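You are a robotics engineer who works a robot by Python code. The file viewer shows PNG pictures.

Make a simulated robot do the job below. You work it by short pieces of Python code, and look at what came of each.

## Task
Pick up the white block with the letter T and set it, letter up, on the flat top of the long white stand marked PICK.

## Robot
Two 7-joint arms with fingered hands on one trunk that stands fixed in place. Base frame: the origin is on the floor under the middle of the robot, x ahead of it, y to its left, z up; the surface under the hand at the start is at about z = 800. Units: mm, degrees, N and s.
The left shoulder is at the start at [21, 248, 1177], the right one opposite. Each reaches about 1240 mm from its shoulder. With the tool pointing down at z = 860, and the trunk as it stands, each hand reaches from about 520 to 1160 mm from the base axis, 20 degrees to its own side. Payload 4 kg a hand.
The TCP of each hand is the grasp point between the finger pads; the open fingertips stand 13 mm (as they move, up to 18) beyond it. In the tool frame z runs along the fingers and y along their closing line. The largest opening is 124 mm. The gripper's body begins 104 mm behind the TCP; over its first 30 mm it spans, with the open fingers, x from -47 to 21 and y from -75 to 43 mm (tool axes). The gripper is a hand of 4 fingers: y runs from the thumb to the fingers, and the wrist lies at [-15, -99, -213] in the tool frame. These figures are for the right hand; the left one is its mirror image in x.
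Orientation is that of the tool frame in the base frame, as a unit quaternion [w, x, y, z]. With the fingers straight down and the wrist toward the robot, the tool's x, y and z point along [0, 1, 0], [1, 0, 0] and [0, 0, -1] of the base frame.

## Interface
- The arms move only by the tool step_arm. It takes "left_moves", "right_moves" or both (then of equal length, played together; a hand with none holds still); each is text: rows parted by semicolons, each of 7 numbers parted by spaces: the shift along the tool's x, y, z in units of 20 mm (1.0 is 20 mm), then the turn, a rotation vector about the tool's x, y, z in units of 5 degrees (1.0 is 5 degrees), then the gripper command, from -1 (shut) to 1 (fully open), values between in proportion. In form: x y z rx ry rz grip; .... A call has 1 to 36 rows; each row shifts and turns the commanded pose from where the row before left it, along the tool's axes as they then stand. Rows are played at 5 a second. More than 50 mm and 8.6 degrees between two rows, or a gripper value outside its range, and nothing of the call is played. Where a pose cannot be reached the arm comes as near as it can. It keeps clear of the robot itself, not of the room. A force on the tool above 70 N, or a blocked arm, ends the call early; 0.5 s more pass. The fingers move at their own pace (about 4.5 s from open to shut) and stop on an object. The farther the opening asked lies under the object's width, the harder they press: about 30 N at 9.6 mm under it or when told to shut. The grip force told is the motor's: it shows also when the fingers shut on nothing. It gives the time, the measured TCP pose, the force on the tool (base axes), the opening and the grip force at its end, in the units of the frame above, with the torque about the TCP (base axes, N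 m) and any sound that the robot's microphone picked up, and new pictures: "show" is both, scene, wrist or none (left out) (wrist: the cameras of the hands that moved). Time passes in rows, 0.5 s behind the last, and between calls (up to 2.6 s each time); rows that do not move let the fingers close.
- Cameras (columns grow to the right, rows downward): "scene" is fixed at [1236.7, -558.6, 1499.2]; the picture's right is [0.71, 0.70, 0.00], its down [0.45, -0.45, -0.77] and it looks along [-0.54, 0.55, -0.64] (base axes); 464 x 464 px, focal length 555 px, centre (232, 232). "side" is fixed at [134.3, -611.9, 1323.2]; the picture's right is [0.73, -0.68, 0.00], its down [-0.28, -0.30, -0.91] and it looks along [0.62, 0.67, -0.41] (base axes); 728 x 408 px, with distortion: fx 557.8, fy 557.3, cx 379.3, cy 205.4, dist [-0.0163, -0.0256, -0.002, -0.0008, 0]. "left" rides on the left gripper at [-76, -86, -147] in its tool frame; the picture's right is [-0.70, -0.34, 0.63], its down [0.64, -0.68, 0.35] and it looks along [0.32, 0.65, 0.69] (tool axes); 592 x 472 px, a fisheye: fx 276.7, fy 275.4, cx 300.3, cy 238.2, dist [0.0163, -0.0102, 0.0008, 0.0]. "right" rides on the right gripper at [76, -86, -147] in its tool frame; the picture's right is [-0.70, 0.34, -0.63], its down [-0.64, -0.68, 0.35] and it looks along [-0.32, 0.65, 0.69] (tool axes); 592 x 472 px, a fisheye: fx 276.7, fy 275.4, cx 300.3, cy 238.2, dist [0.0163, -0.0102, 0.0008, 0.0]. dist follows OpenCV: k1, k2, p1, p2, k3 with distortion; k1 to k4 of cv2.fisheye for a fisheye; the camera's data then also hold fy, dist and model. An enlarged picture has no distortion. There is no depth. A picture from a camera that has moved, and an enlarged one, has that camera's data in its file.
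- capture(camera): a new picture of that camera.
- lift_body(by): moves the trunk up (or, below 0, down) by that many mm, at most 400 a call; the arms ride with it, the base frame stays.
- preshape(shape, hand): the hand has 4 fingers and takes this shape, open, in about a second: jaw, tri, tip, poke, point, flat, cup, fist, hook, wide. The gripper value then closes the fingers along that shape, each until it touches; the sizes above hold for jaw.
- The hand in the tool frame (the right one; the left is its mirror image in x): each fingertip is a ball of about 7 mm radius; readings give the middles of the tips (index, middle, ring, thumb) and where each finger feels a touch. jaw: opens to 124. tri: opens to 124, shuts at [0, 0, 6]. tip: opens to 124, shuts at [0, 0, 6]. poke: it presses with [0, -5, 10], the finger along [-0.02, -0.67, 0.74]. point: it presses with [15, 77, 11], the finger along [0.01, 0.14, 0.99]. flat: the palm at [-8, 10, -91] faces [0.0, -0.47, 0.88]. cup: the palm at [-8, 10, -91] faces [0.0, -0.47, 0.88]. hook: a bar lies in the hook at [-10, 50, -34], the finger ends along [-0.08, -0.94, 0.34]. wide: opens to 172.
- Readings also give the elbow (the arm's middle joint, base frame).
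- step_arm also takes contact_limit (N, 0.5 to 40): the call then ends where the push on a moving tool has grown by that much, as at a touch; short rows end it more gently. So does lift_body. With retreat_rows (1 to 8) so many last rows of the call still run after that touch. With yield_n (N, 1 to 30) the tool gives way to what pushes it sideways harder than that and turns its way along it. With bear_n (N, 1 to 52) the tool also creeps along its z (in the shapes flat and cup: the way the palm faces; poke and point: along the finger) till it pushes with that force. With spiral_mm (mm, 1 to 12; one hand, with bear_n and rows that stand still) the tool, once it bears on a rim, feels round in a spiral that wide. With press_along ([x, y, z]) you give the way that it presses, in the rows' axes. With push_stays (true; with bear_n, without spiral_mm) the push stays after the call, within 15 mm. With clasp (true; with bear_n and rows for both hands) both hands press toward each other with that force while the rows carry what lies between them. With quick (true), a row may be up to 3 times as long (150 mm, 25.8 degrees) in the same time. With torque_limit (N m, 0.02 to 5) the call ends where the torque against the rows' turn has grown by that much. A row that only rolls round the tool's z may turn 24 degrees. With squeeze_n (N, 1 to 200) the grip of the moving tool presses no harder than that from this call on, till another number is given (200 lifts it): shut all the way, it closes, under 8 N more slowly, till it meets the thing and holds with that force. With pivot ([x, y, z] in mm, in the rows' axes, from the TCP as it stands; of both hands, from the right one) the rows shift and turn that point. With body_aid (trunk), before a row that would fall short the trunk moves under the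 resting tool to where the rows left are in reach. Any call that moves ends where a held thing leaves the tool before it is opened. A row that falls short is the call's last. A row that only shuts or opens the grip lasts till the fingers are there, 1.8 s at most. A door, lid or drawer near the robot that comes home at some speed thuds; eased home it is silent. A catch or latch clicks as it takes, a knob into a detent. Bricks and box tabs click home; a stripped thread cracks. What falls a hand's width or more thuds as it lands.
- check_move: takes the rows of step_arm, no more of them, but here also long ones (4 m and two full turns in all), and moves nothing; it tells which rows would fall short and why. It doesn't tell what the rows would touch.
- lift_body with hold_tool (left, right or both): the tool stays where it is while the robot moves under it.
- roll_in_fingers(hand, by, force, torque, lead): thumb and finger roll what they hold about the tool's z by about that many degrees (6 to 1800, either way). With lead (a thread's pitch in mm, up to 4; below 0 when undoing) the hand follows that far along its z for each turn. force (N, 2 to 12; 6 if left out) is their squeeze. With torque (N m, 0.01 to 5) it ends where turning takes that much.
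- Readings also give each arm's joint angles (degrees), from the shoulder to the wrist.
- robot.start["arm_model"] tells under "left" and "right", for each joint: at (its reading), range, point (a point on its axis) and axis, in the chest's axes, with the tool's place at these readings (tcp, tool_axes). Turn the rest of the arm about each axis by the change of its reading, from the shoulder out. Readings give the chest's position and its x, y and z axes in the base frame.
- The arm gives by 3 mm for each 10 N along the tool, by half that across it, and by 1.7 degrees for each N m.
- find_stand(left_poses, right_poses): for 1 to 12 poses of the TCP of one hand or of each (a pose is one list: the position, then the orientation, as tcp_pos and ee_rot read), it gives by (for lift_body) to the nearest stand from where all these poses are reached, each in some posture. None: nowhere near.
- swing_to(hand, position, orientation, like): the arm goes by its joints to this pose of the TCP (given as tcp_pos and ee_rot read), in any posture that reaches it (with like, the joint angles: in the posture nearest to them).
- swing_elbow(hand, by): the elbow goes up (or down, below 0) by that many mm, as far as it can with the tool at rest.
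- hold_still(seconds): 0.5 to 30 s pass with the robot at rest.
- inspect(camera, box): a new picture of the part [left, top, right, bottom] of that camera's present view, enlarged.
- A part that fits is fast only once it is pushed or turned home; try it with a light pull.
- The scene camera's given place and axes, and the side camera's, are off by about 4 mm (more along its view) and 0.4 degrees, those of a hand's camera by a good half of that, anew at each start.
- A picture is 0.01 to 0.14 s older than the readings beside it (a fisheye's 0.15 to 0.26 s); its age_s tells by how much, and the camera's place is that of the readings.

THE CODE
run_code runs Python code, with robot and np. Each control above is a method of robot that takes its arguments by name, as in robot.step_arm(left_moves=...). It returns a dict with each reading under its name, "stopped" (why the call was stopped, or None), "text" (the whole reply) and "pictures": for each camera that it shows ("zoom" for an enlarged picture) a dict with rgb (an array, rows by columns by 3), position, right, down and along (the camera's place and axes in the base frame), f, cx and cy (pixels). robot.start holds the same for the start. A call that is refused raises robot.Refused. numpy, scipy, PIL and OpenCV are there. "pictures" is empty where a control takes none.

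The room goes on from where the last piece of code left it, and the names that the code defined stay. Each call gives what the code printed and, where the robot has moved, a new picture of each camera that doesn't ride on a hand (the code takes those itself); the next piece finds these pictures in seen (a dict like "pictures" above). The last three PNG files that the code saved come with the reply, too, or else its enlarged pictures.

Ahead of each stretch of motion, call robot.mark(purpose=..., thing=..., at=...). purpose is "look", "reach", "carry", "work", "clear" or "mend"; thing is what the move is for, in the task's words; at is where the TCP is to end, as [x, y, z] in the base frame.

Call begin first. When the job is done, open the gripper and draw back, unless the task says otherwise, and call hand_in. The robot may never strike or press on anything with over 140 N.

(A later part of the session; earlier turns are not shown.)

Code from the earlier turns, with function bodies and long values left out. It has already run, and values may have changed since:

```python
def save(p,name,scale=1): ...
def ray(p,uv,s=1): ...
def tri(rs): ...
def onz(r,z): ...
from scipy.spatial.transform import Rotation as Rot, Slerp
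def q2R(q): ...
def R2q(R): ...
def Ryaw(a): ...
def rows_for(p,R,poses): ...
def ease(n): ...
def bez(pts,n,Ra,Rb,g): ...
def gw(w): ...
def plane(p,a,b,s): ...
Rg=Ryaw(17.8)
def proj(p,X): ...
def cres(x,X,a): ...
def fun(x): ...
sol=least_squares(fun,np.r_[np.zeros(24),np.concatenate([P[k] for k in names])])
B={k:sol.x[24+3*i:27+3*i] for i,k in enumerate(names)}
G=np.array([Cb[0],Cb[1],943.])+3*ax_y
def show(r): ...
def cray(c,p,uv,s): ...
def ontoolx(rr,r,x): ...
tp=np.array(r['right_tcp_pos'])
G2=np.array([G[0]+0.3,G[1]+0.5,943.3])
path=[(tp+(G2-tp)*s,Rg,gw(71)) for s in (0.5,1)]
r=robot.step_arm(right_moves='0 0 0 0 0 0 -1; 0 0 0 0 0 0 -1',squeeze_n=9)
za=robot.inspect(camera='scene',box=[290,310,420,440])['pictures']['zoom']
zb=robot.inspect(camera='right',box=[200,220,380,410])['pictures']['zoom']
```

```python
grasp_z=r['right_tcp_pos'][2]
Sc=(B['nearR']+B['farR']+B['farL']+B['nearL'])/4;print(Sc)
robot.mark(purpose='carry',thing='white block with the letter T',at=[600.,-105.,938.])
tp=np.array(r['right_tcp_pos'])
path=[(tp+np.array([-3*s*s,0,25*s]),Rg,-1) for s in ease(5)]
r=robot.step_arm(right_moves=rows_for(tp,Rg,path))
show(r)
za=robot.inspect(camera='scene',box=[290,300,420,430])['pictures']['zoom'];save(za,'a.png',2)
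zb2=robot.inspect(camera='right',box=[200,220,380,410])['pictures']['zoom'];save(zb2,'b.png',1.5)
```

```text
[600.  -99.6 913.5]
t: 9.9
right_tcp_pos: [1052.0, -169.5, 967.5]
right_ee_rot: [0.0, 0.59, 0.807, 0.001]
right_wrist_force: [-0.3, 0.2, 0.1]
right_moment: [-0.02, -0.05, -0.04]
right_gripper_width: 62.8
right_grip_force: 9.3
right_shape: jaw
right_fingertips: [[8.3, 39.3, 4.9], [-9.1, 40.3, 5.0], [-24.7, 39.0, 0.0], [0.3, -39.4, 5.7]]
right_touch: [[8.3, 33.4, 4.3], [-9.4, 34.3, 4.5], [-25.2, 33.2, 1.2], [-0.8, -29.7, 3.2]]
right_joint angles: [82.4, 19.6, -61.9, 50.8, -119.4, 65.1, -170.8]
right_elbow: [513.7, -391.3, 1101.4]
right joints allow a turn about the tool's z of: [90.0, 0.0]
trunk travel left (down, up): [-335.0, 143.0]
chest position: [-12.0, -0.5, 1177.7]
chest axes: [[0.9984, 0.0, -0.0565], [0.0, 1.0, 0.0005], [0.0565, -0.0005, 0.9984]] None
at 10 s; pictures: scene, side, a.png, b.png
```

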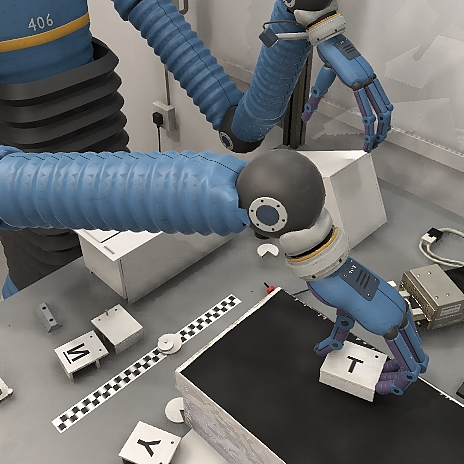

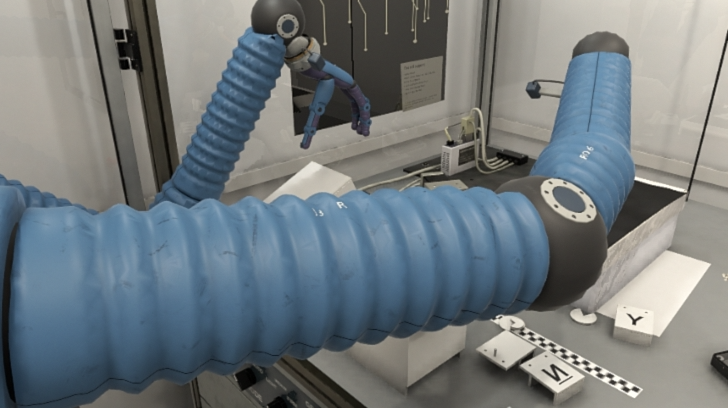

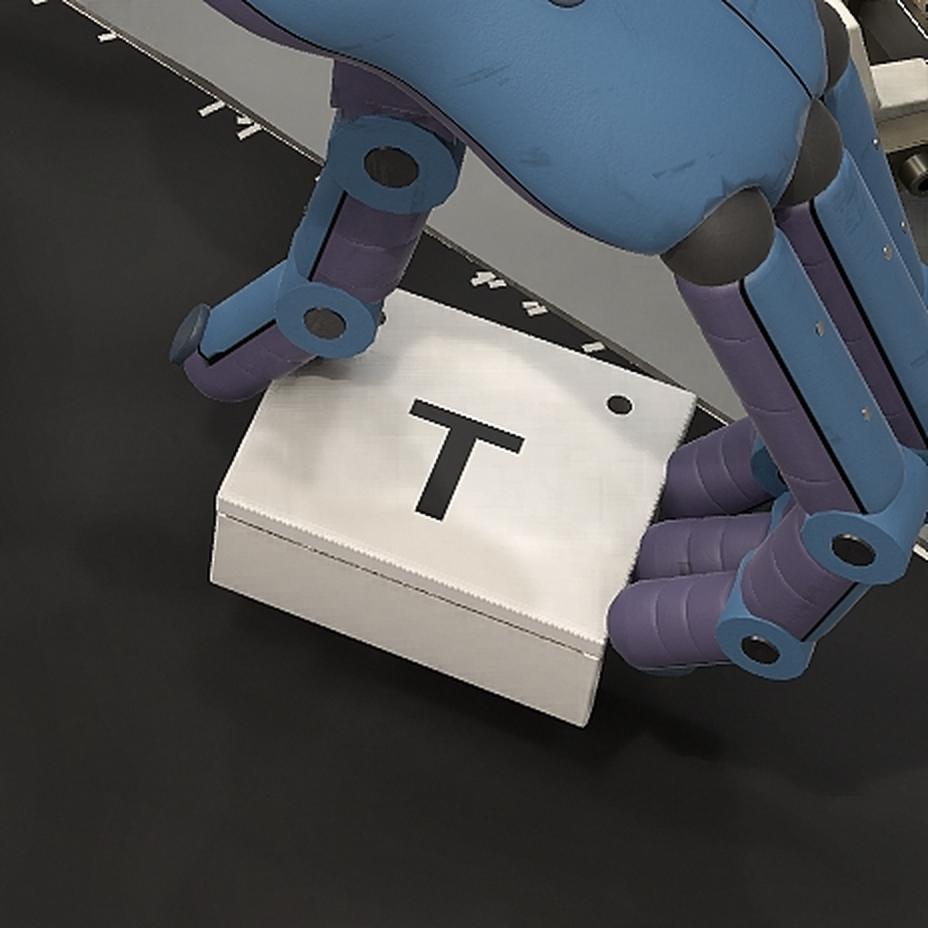

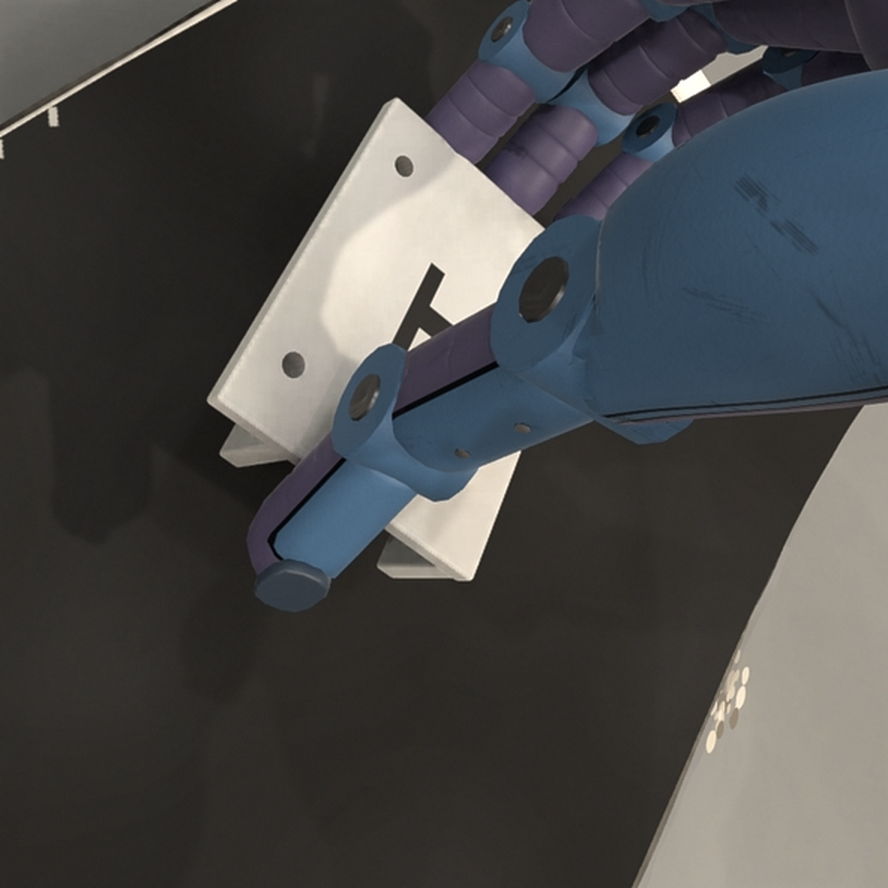

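```python
def hole(z,uv,s=1.5,w=14):
    g=np.asarray(z['rgb']).astype(float).mean(2);u,v=int(uv[0]/s),int(uv[1]/s)
    a=g[v-w:v+w+1,u-w:u+w+1];m=a<(np.median(a)-35);yy,xx=np.nonzero(m);return round(xx.mean()+u-w,2),round(yy.mean()+v-w,2),int(m.sum())
print(hole(zb,(295,363)),hole(zb2,(295,363)),hole(zb,(404,165)),hole(zb2,(404,165)))
r=robot.hold_still(seconds=0.7);show(r)
zb3=robot.inspect(camera='right',box=[200,220,380,410])['pictures']['zoom']
print(hole(zb3,(295,363)),hole(zb3,(404,165)))
tp=np.array(r['right_tcp_pos'])
Rp=Ryaw(0);above=np.array([599.,-100,950])
path=bez([tp,tp+[-90,12,28],above+[40,-6,65],above],22,Rg,Rp,-1)
print(np.array([p[0] for p in path]))
print(robot.check_move(right_moves=rows_for(tp,Rg,path+[(above-[0,0,15],Rp,-1),(above+[0,-20,110],Rp,-1)]))['text'])
```

```text
(np.float64(197.63), np.float64(240.83), 221) (np.float64(195.08), np.float64(242.89), 213) (np.float64(269.97), np.float64(109.38), 143) (np.float64(268.92), np.float64(110.44), 142)
t: 10.6
right_tcp_pos: [1052.0, -169.4, 967.4]
right_ee_rot: [0.0, 0.59, 0.807, 0.001]
right_wrist_force: [-0.7, 0.3, 0.0]
right_mean force: [0.04, 0.07, -0.13]
right_moment: [0.01, 0.04, -0.01]
right_gripper_width: 62.4
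right_grip_force: 8.5
right_shape: jaw
right_fingertips: [[8.3, 39.3, 4.9], [-9.4, 39.6, 5.0], [-24.7, 39.0, 0.0], [0.3, -39.4, 5.7]]
right_touch: [[7.6, 33.8, 5.2], [-9.1, 34.2, 5.2], [-25.2, 34.2, 1.3], [-0.7, -30.2, 3.0]]
right_joint angles: [82.4, 19.6, -61.9, 50.8, -119.4, 65.1, -170.9]
right_elbow: [513.7, -391.3, 1101.4]
trunk travel left (down, up): [-335.0, 143.0]
chest position: [-12.0, -0.6, 1177.7]
chest axes: [[0.9984, 0.0, -0.0565], [0.0, 1.0, 0.0005], [0.0565, -0.0005, 0.9984]] None
(np.float64(194.8), np.float64(243.0), 214) (np.float64(268.83), np.float64(110.45), 143)
[[1049.7 -169.1  968.1]
 [1042.9 -168.2  970. ]
 [1031.6 -166.6  972.7]
 [1016.1 -164.3  975.9]
 [ 996.5 -161.5  979.3]
 [ 973.2 -158.   982.7]
 [ 946.9 -154.   985.9]
 [ 917.9 -149.6  988.6]
 [ 886.9 -144.9  990.9]
 [ 854.6 -139.9  992.5]
 [ 821.5 -134.8  993.4]
 [ 788.5 -129.6  993.5]
 [ 756.1 -124.6  992.6]
 [ 725.2 -119.7  990.6]
 [ 696.2 -115.2  987.6]
 [ 670.  -111.1  983.3]
 [ 647.2 -107.5  977.9]
 [ 628.4 -104.6  971.5]
 [ 614.3 -102.3  964.3]
 [ 605.  -100.9  957.3]
 [ 600.3 -100.2  952. ]
 [ 599.  -100.   950. ]]
every row is in reach
right fingertips at the last pose, as now bent (base frame): [[639.0, -112.0, 1055.0], [639.0, -129.0, 1055.0], [639.0, -145.0, 1060.0], [561.0, -120.0, 1054.0]]
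at 11 s; pictures: scene, side, 041_zoom.png
```

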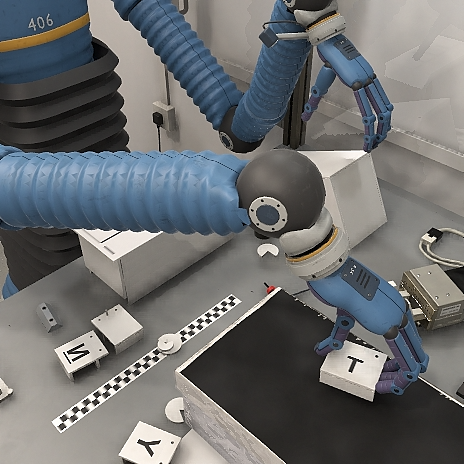

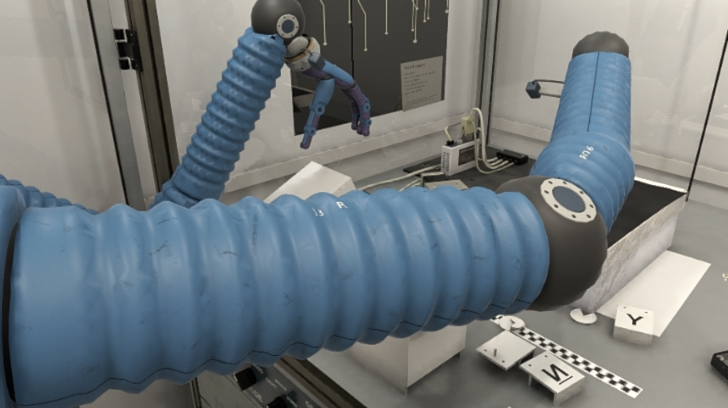

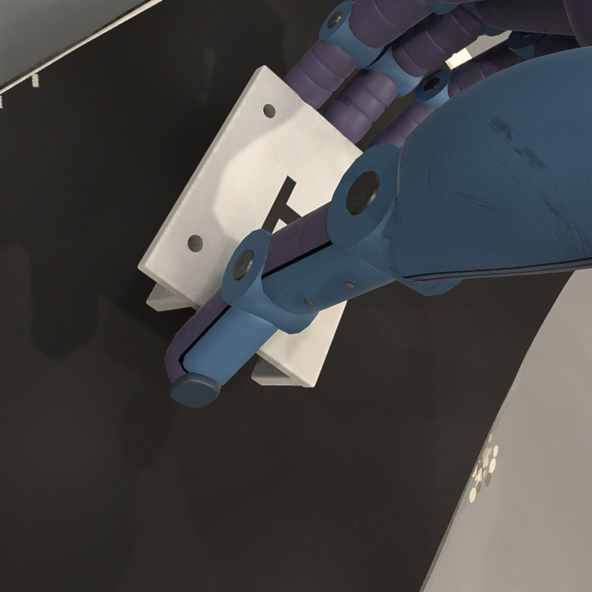

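```python
robot.mark(purpose='carry',thing='white block with the letter T',at=[599.,-100.,939.])
above=np.array([599.,-100,952])
path=bez([tp,tp+[-90,12,28],above+[40,-6,65],above],22,Rg,Rp,-1)
r=robot.step_arm(right_moves=rows_for(tp,Rg,path));show(r)
zb4=robot.inspect(camera='right',box=[200,220,380,410])['pictures']['zoom'];save(zb4,'b.png',1.5)
print(hole(zb4,(295,363)),hole(zb4,(404,165)))
zc=robot.inspect(camera='side',box=[310,215,450,305])['pictures']['zoom'];save(zc,'a.png',1.5)
zd=robot.inspect(camera='scene',box=[95,130,215,250])['pictures']['zoom'];save(zd,'c.png',2)
```

```text
t: 12.3
right_tcp_pos: [960.1, -157.9, 986.1]
right_ee_rot: [0.002, 0.614, 0.79, 0.0]
right_wrist_force: [-0.2, 0.1, 0.3]
right_moment: [0.01, -0.03, -0.03]
right_gripper_width: 37.7
right_grip_force: 0.0
right_shape: jaw
right_fingertips: [[7.9, 26.3, 4.7], [-9.0, 29.3, 4.5], [-24.3, 31.6, -0.6], [-0.1, -25.4, 8.0]]
right_joint angles: [79.8, 29.0, -63.7, 74.5, -123.6, 71.9, -153.4]
right_elbow: [482.8, -467.3, 1087.8]
right joints allow a turn about the tool's z of: [140.0, -10.0]
trunk travel left (down, up): [-335.0, 142.0]
chest position: [-12.3, -1.0, 1177.7]
chest axes: [[0.9984, 0.0001, -0.0563], [0.0, 1.0, 0.0009], [0.0563, -0.0009, 0.9984]]
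stopped in row 7 (right hand): the held thing left the tool; the commanded pose is now the measured one stopped in row 7 (right hand): the held thing left the tool; the commanded pose is now the measured one
code15:4: RuntimeWarning: Mean of empty slice.
  a=g[v-w:v+w+1,u-w:u+w+1];m=a<(np.median(a)-35);yy,xx=np.nonzero(m);return round(xx.mean()+u-w,2),round(yy.mean()+v-w,2),int(m.sum())
numpy/_core/_methods.py:144: RuntimeWarning: invalid value encountered in scalar divide
  ret = ret.dtype.type(ret / rcount)
(np.float64(nan), np.float64(nan), 0) (np.float64(nan), np.float64(nan), 0)
at 14 s; pictures: scene, side, b.png, a.png, c.png
```

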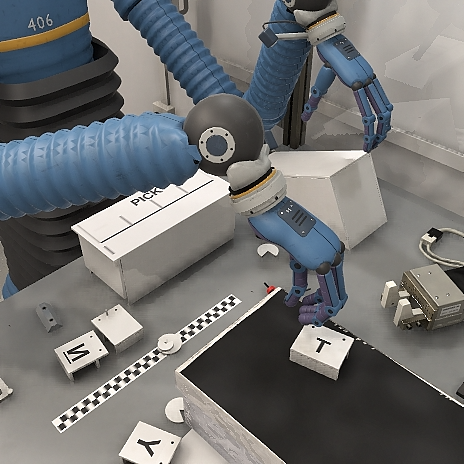

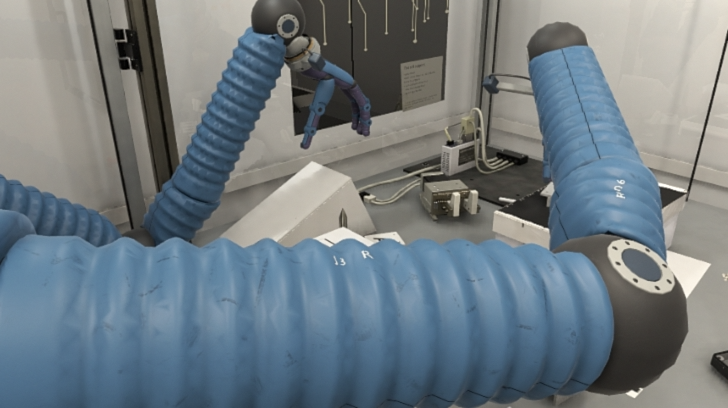

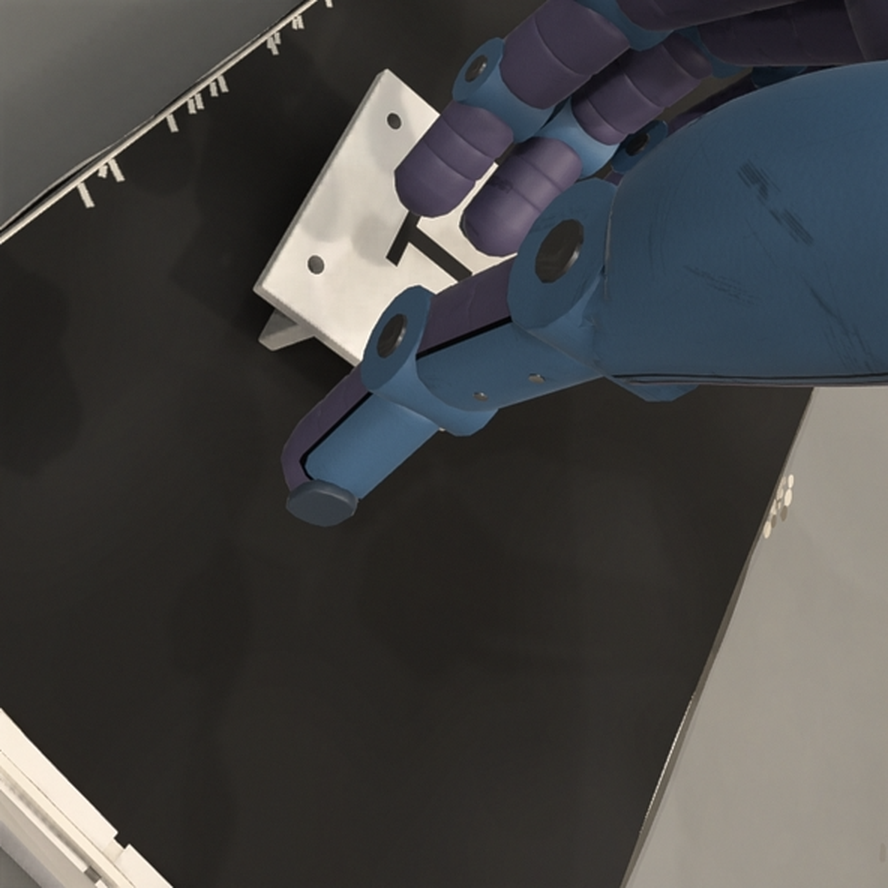

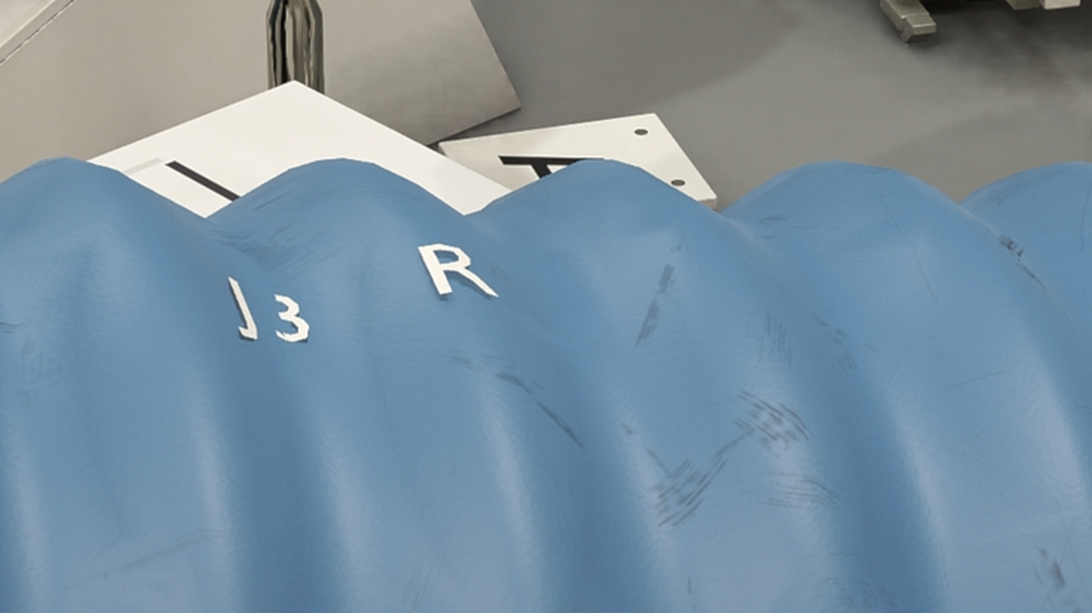

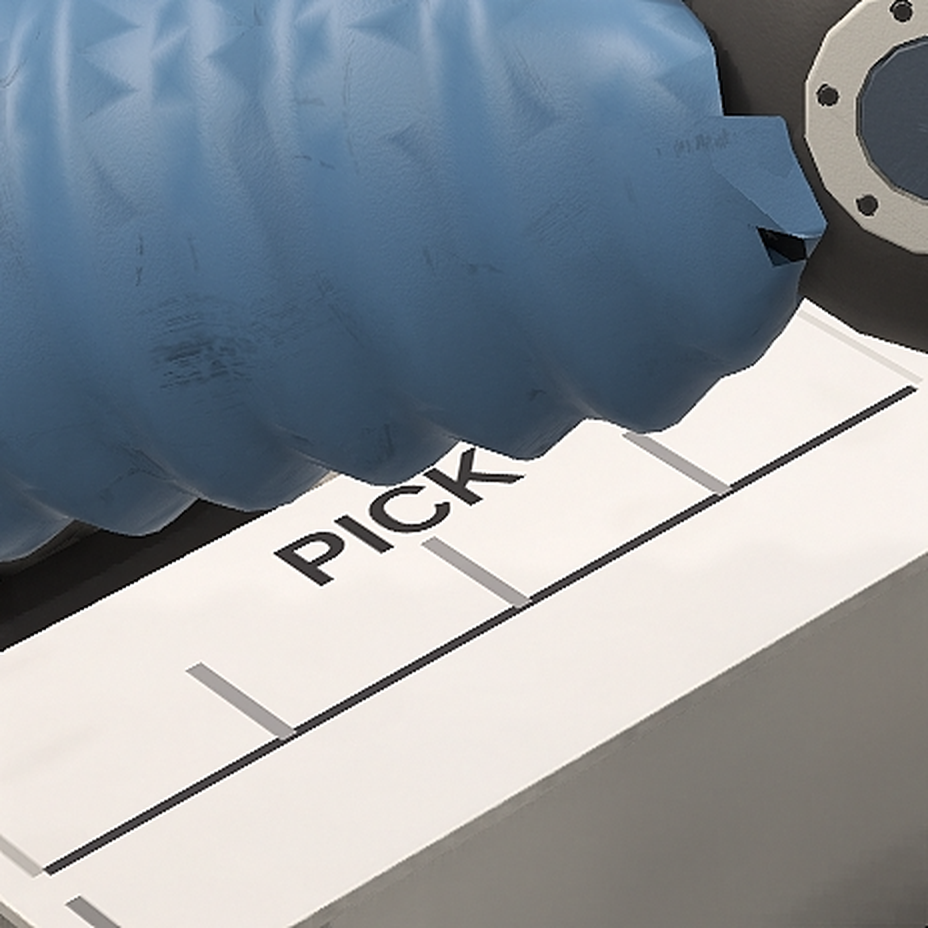

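```python
za=robot.inspect(camera='scene',box=[270,290,370,390])['pictures']['zoom'];save(za,'a.png',2)
zl=robot.inspect(camera='left',box=[420,0,500,60])['pictures']['zoom'];save(zl,'b.png',1.5)
for k,uv in {'TL':(259,288),'TR':(387,68),'hL':(316,264),'hR':(394,120)}.items(): print(k,onz(cray(2,zb4,uv,1.5),943.2))
print('thumb IP now',ontoolx(cray(2,zb4,(391,334),1.5),r,11))
```

```text
TL [ 962.5 -140.7  943.2]
TR [1024.5 -124.2  943.2]
hL [ 976.1 -145.5  943.2]
hR [1016.5 -134.5  943.2]
thumb IP now [ 11.  -12.5 -10.4]
at 14 s; pictures: a.png, b.png
```

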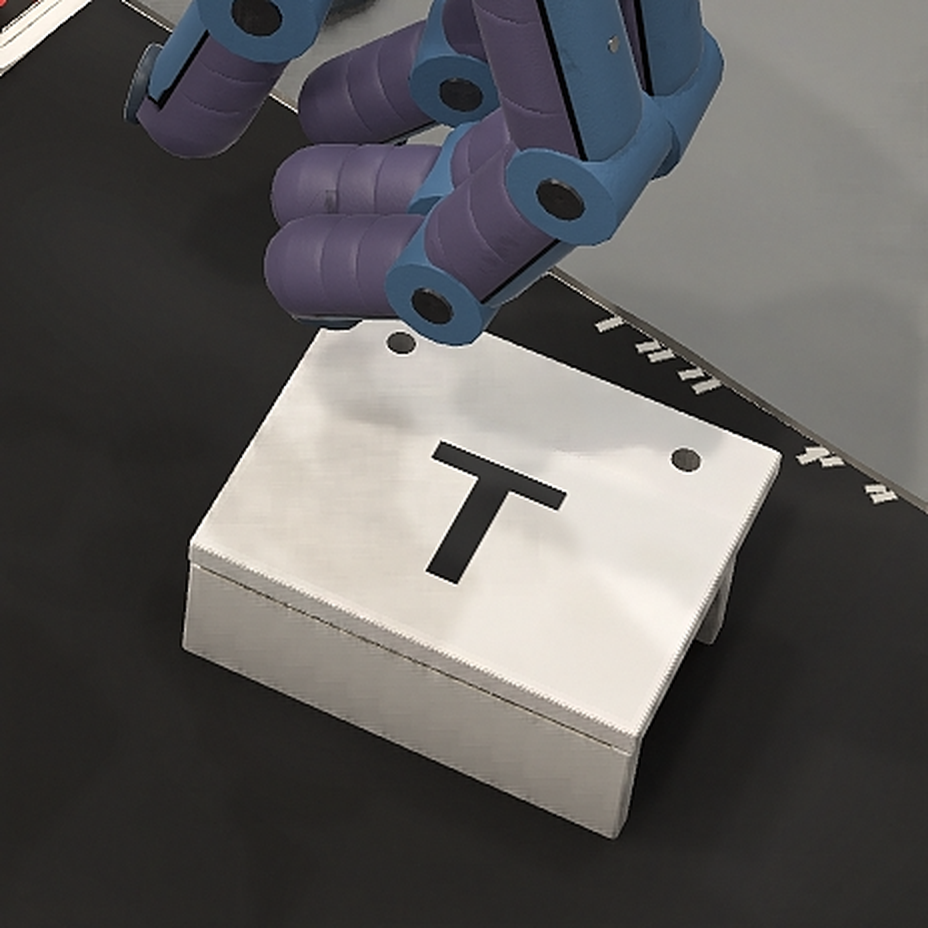

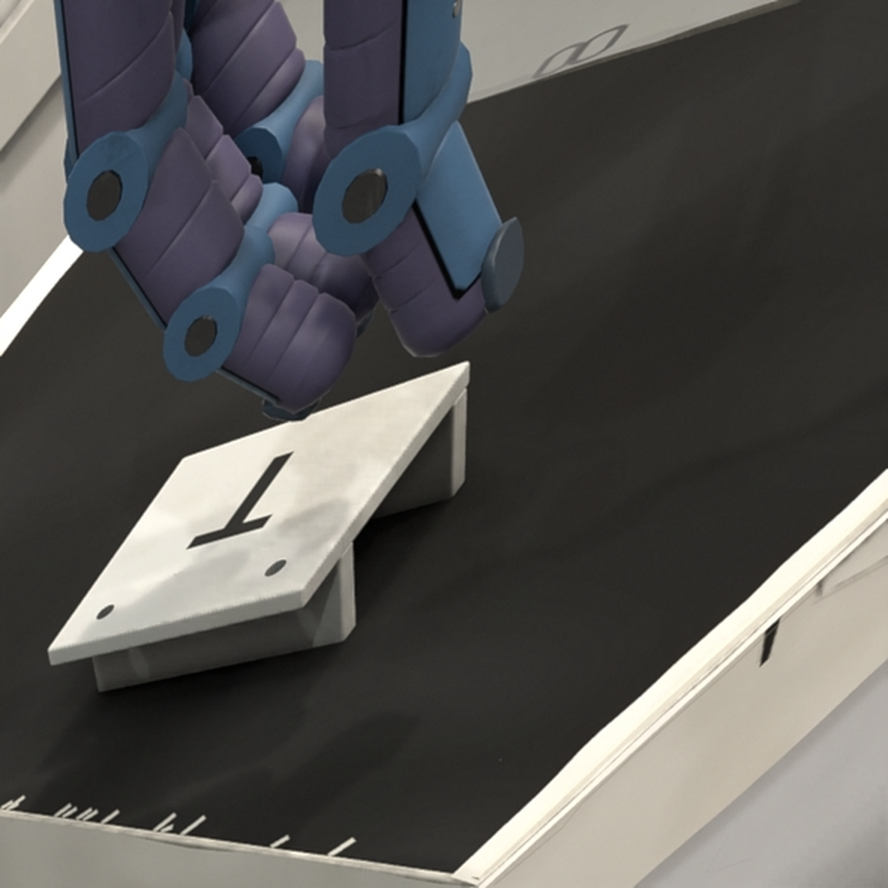

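```python
nobs={'TL':[(2,zb4,(259,288),1.5),(3,zl,(301,591),1.5)],
'TR':[(2,zb4,(387,68),1.5),(3,zl,(49,651),1.5),(0,za,(780,454),2)],
'BR':[(3,zl,(184,457),1.5),(0,za,(636,738),2)],
'BL':[(3,zl,(468,362),1.5),(0,za,(190,542),2)],
'footBL':[(3,zl,(464,481),1.5),(0,za,(183,648),2)]}
N={}
for k,v in nobs.items():
    N[k],e=tri([cray(*a) for a in v]);print(k,N[k],e)
print('footBR',onz(cray(0,za,(618,838),2),920))
Cn=(N['TL']+N['TR']+N['BL']+N['BR'])/4
d=N['TR']-N['TL']+N['BR']-N['BL'];yawb=np.degrees(np.arctan2(d[1],d[0]));print(Cn,yawb)
Rg2=Ryaw(yawb-90)
tp=np.array(r['right_tcp_pos']);Rm=q2R(r['right_ee_rot'])
G=np.array([Cn[0],Cn[1],935.5])+Rg2.apply([2,-6,0]);print(G)
pre=G+[0,0,37]
path=bez([tp,pre+[0,0,12],pre],17,Rm,Rg2,gw(82))
print(robot.check_move(right_moves=rows_for(tp,Rm,path+[(G,Rg2,gw(82))]))['text'])
for yw in (-90,-75,-45,0):
    print(yw,robot.check_move(right_moves=rows_for(tp,Rm,path+[(G,Rg2,0),(G+[-20,0,40],Rg2,0),([599,-95,975],Ryaw(yw),0),([599,-95,928],Ryaw(yw),0),([599,-105,1050],Ryaw(yw),0)]))['text'])
```

```text
TL [ 962.4 -140.5  943.8] [0.3, 0.3]
TR [1025.4 -125.1  942.5] [0.8, 0.7, 0.4]
BR [1040.  -178.1  943. ] [0.1, 0.1]
BL [ 978.3 -194.2  942.8] [0.2, 0.2]
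footBL [ 978.5 -193.9  919.8] [0.0, 0.0]
footBR [1039.7 -177.1  920. ]
[1001.5 -159.5  943. ] 14.1385875961262
[1002.  -153.2  935.5]
every row is in reach
right fingertips at the last pose, as now bent (base frame): [[1010.0, -155.0, 930.0], [995.0, -163.0, 930.0], [981.0, -173.0, 935.0], [999.0, -142.0, 928.0]]
-90 every row is in reach
right fingertips at the last pose, as now bent (base frame): [[606.0, -109.0, 1044.0], [589.0, -113.0, 1044.0], [573.0, -119.0, 1049.0], [598.0, -93.0, 1042.0]]
-75 every row is in reach
right fingertips at the last pose, as now bent (base frame): [[607.0, -107.0, 1044.0], [592.0, -115.0, 1044.0], [578.0, -125.0, 1049.0], [595.0, -94.0, 1042.0]]
-45 every row is in reach
right fingertips at the last pose, as now bent (base frame): [[607.0, -102.0, 1044.0], [598.0, -117.0, 1044.0], [591.0, -133.0, 1049.0], [590.0, -97.0, 1042.0]]
0 every row is in reach
right fingertips at the last pose, as now bent (base frame): [[603.0, -96.0, 1044.0], [607.0, -113.0, 1044.0], [613.0, -129.0, 1049.0], [587.0, -104.0, 1042.0]]
at 14 s; pictures: scene, side
```

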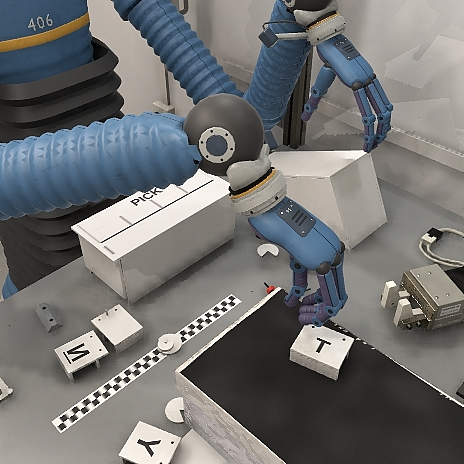

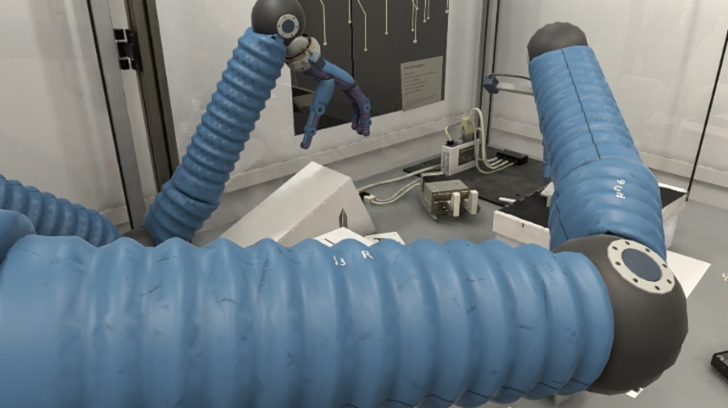

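```python
robot.mark(purpose='mend',thing='white block with the letter T',at=[float(x) for x in G])
r=robot.step_arm(right_moves=rows_for(tp,Rm,path));show(r);print(pre)
za=robot.inspect(camera='scene',box=[255,270,385,400])['pictures']['zoom'];save(za,'a.png',2)
zb=robot.inspect(camera='right',box=[190,220,370,410])['pictures']['zoom'];save(zb,'b.png',1.5)
zl=robot.inspect(camera='left',box=[410,0,510,70])['pictures']['zoom'];save(zl,'c.png',1.5)
```

```text
t: 17.8
right_tcp_pos: [1001.6, -152.5, 972.8]
right_ee_rot: [0.0, 0.992, 0.126, 0.002]
right_wrist_force: [0.2, 0.1, -0.5]
right_moment: [-0.01, 0.0, 0.03]
right_gripper_width: 81.5
right_grip_force: 0.0
right_shape: jaw
right_fingertips: [[7.4, 48.1, 4.6], [-8.7, 48.0, 4.7], [-24.4, 48.9, 0.1], [0.0, -49.1, 4.2]]
right_joint angles: [90.7, 10.0, -81.0, 45.1, -133.7, 105.2, -76.1]
right_elbow: [540.0, -302.9, 1163.4]
right joints allow a turn about the tool's z of: [20.0, -100.0]
trunk travel left (down, up): [-335.0, 142.0]
chest position: [-10.5, 0.4, 1176.3]
chest axes: [[0.9984, 0.0, -0.0574], [0.0, 1.0, -0.0003], [0.0574, 0.0003, 0.9984]] None
[1002.  -153.2  972.5]
at 18 s; pictures: scene, side, a.png, b.png, c.png
```

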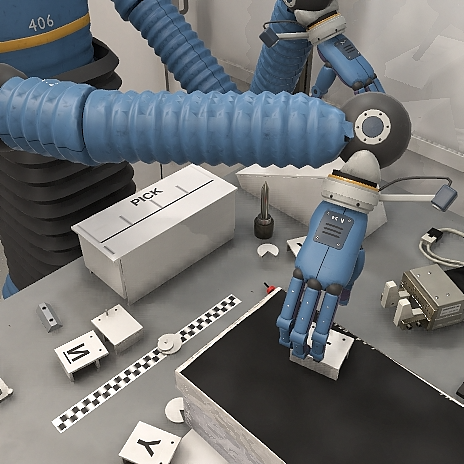

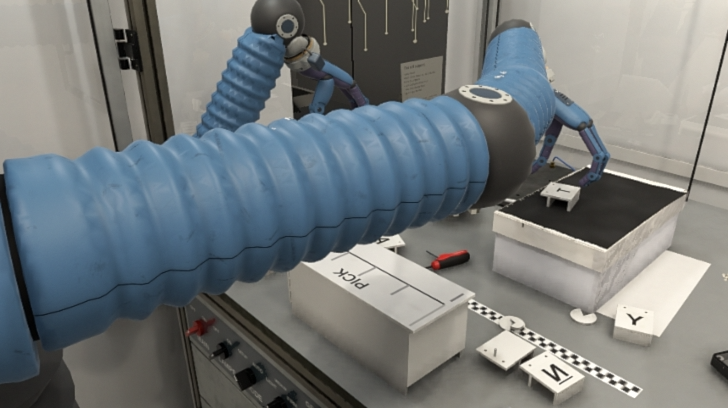

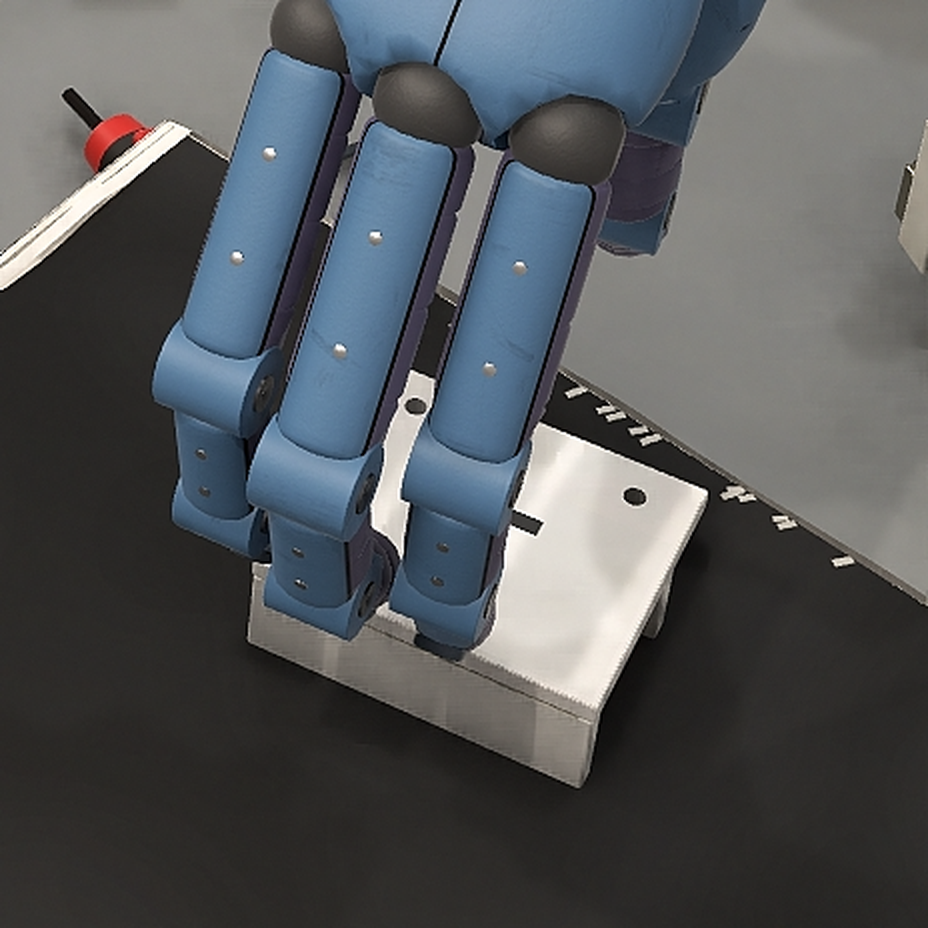

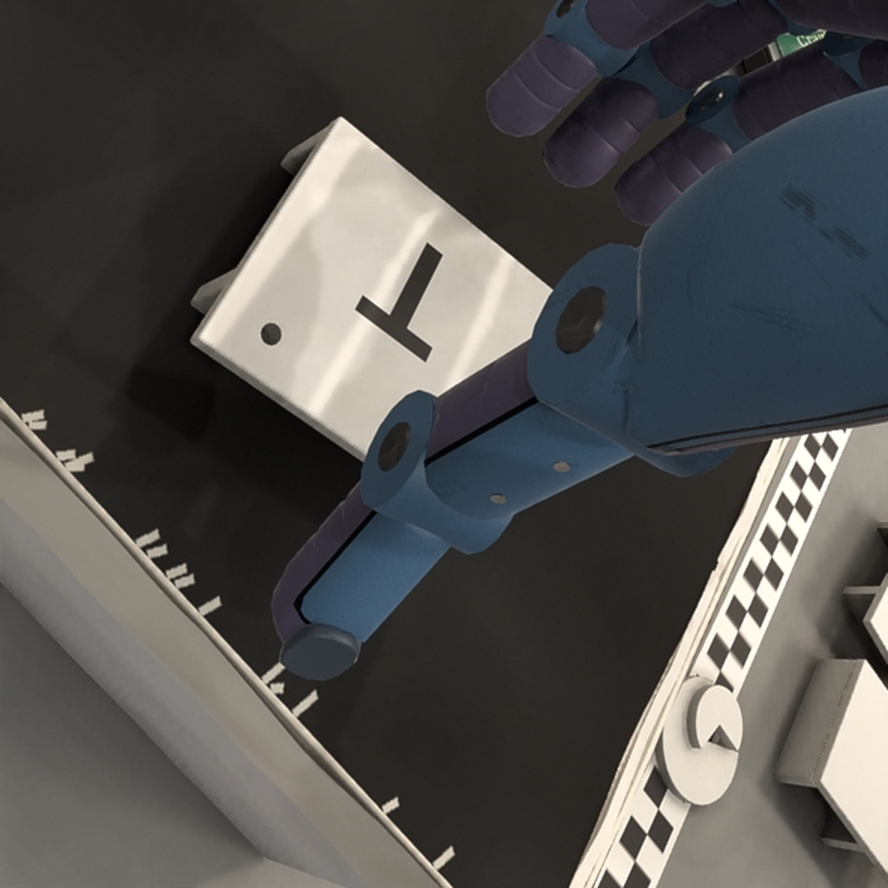

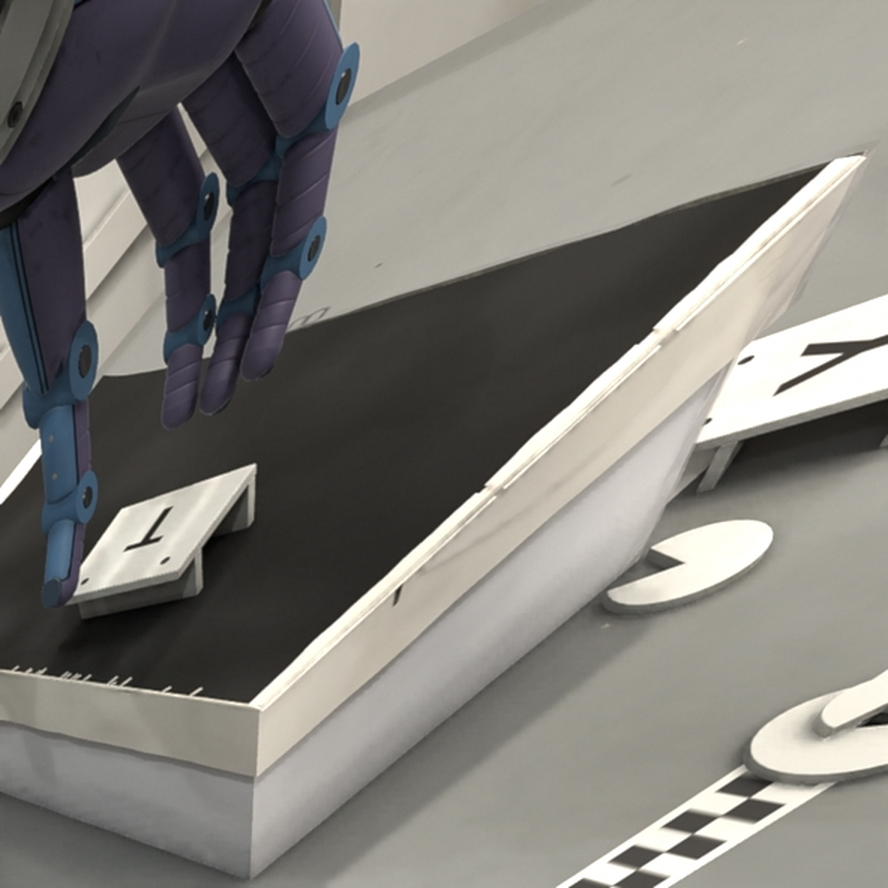

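```python
tp=np.array(r['right_tcp_pos']);Rm=q2R(r['right_ee_rot'])
ys=[]
for k,uv,uv2 in [('TR',(196,339),(709,491)),('BR',(340,116),(595,708))]:
    X,e=tri([cray(2,zb,uv,1.5),cray(0,za,uv2,2)]);t=Rm.inv().apply(X-tp);ys.append(t[1]);print(k,X,e,t)
if -24<ys[0]<-17 and 30<ys[1]<37:
    path=[(tp+(G-tp)*s,Rg2,gw(82)) for s in np.linspace(0,1,9)[1:]]
    r=robot.step_arm(right_moves=rows_for(tp,Rm,path),contact_limit=4);show(r);print(G)
    zc=robot.inspect(camera='side',box=[510,160,620,225])['pictures']['zoom'];save(zc,'a.png',1.5)
    zb=robot.inspect(camera='right',box=[190,220,370,410])['pictures']['zoom'];save(zb,'b.png',1.5)
```

```text
TR [1026.1 -125.5  942.9] [0.2, 0.2] [ 30.4 -20.   30. ]
BR [1039.9 -177.9  943.1] [0.3, 0.3] [30.6 34.2 29.9]
t: 19.8
right_tcp_pos: [1001.5, -155.0, 934.9]
right_ee_rot: [0.0, 0.993, 0.12, 0.001]
right_wrist_force: [-0.9, 1.2, 0.5]
right_moment: [0.0, 0.0, 0.01]
right_gripper_width: 81.5
right_grip_force: 0.1
right_shape: jaw
right_fingertips: [[7.4, 48.1, 4.6], [-8.7, 48.0, 4.7], [-24.4, 48.9, 0.1], [0.0, -49.1, 4.2]]
right_joint angles: [88.7, 9.9, -81.9, 44.5, -133.9, 103.5, -74.7]
right_elbow: [540.4, -302.5, 1141.8]
right joints allow a turn about the tool's z of: [20.0, -100.0]
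trunk travel left (down, up): [-335.0, 142.0]
chest position: [-10.4, 0.3, 1176.3]
chest axes: [[0.9983, 0.0, -0.0575], [0.0, 1.0, -0.0003], [0.0575, 0.0003, 0.9983]] None
[1002.  -153.2  935.5]
at 20 s; pictures: scene, side, a.png, b.png
```

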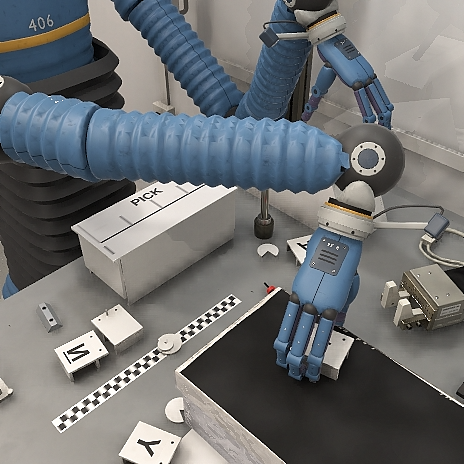

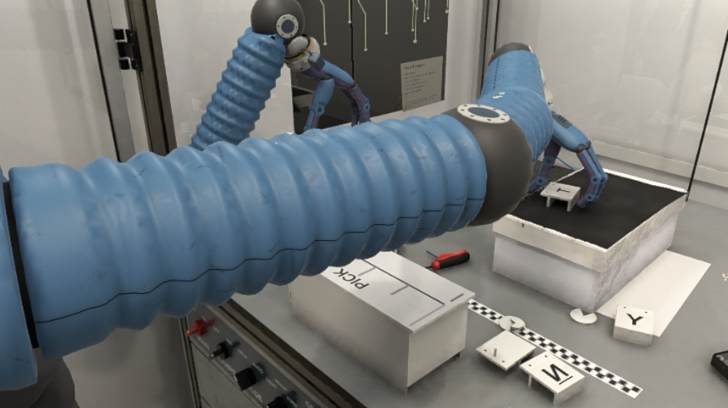

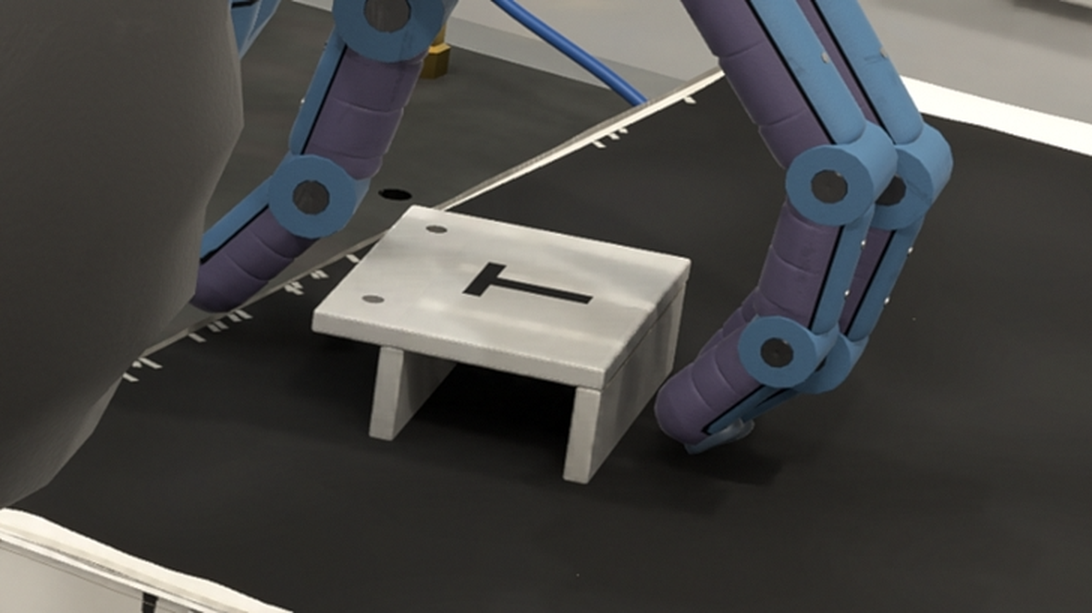

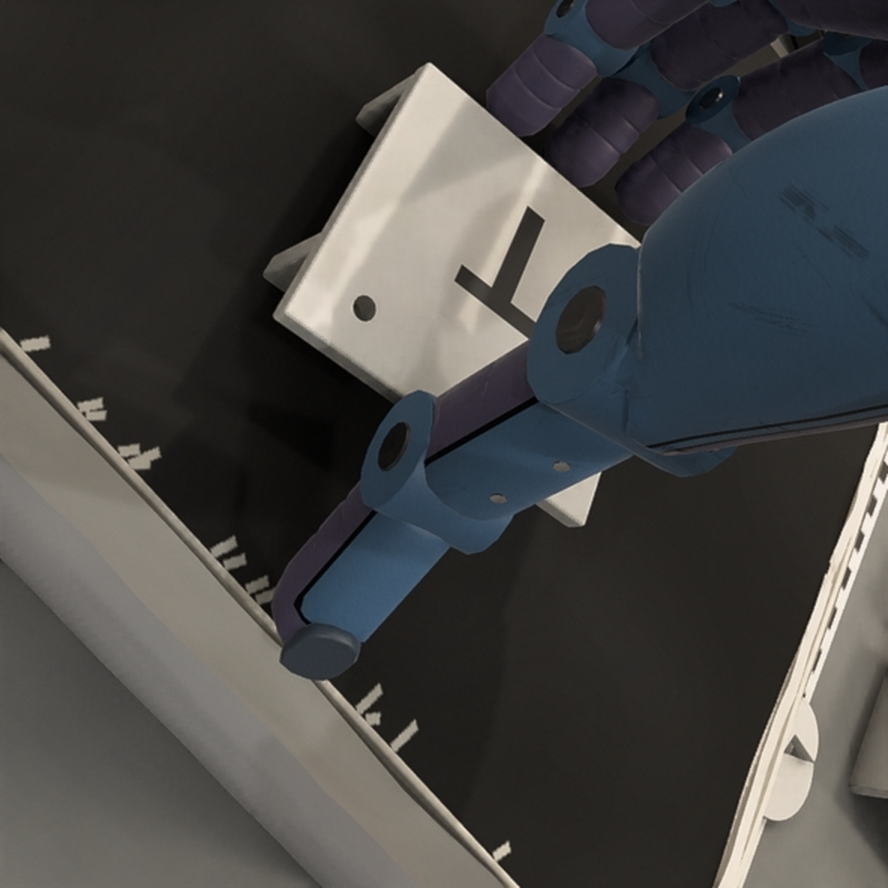

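```python
r=robot.step_arm(right_moves='0 0 0 0 0 0 -1; 0 0 0 0 0 0 -1',squeeze_n=8);show(r)
zc=robot.inspect(camera='side',box=[510,160,620,225])['pictures']['zoom'];save(zc,'a.png',1.5)
zb=robot.inspect(camera='right',box=[190,220,370,410])['pictures']['zoom'];save(zb,'b.png',1.5)
```

```text
t: 21.6
right_tcp_pos: [1001.6, -155.1, 935.4]
right_ee_rot: [0.0, 0.993, 0.12, 0.001]
right_wrist_force: [0.3, -0.6, 0.6]
right_mean force: [0.18, 0.07, 0.52]
right_moment: [-0.03, 0.01, 0.01]
right_gripper_width: 58.2
right_grip_force: 8.0
right_shape: jaw
right_fingertips: [[8.7, 34.9, 5.0], [-8.9, 35.1, 5.1], [-24.5, 35.6, -0.1], [-0.4, -38.2, 5.6]]
right_touch: [[8.2, 30.4, 4.9], [-8.8, 29.5, 5.2], [-25.3, 29.7, -0.2], [1.9, -24.1, -6.1]]
right_joint angles: [88.7, 9.9, -81.9, 44.5, -133.9, 103.5, -74.7]
right_elbow: [538.1, -301.6, 1143.7]
right joints allow a turn about the tool's z of: [20.0, -100.0]
trunk travel left (down, up): [-335.0, 142.0]
chest position: [-10.6, 0.3, 1176.3]
chest axes: [[0.9984, 0.0, -0.0573], [0.0, 1.0, -0.0003], [0.0573, 0.0003, 0.9984]] None
at 22 s; pictures: scene, side, a.png, b.png
```

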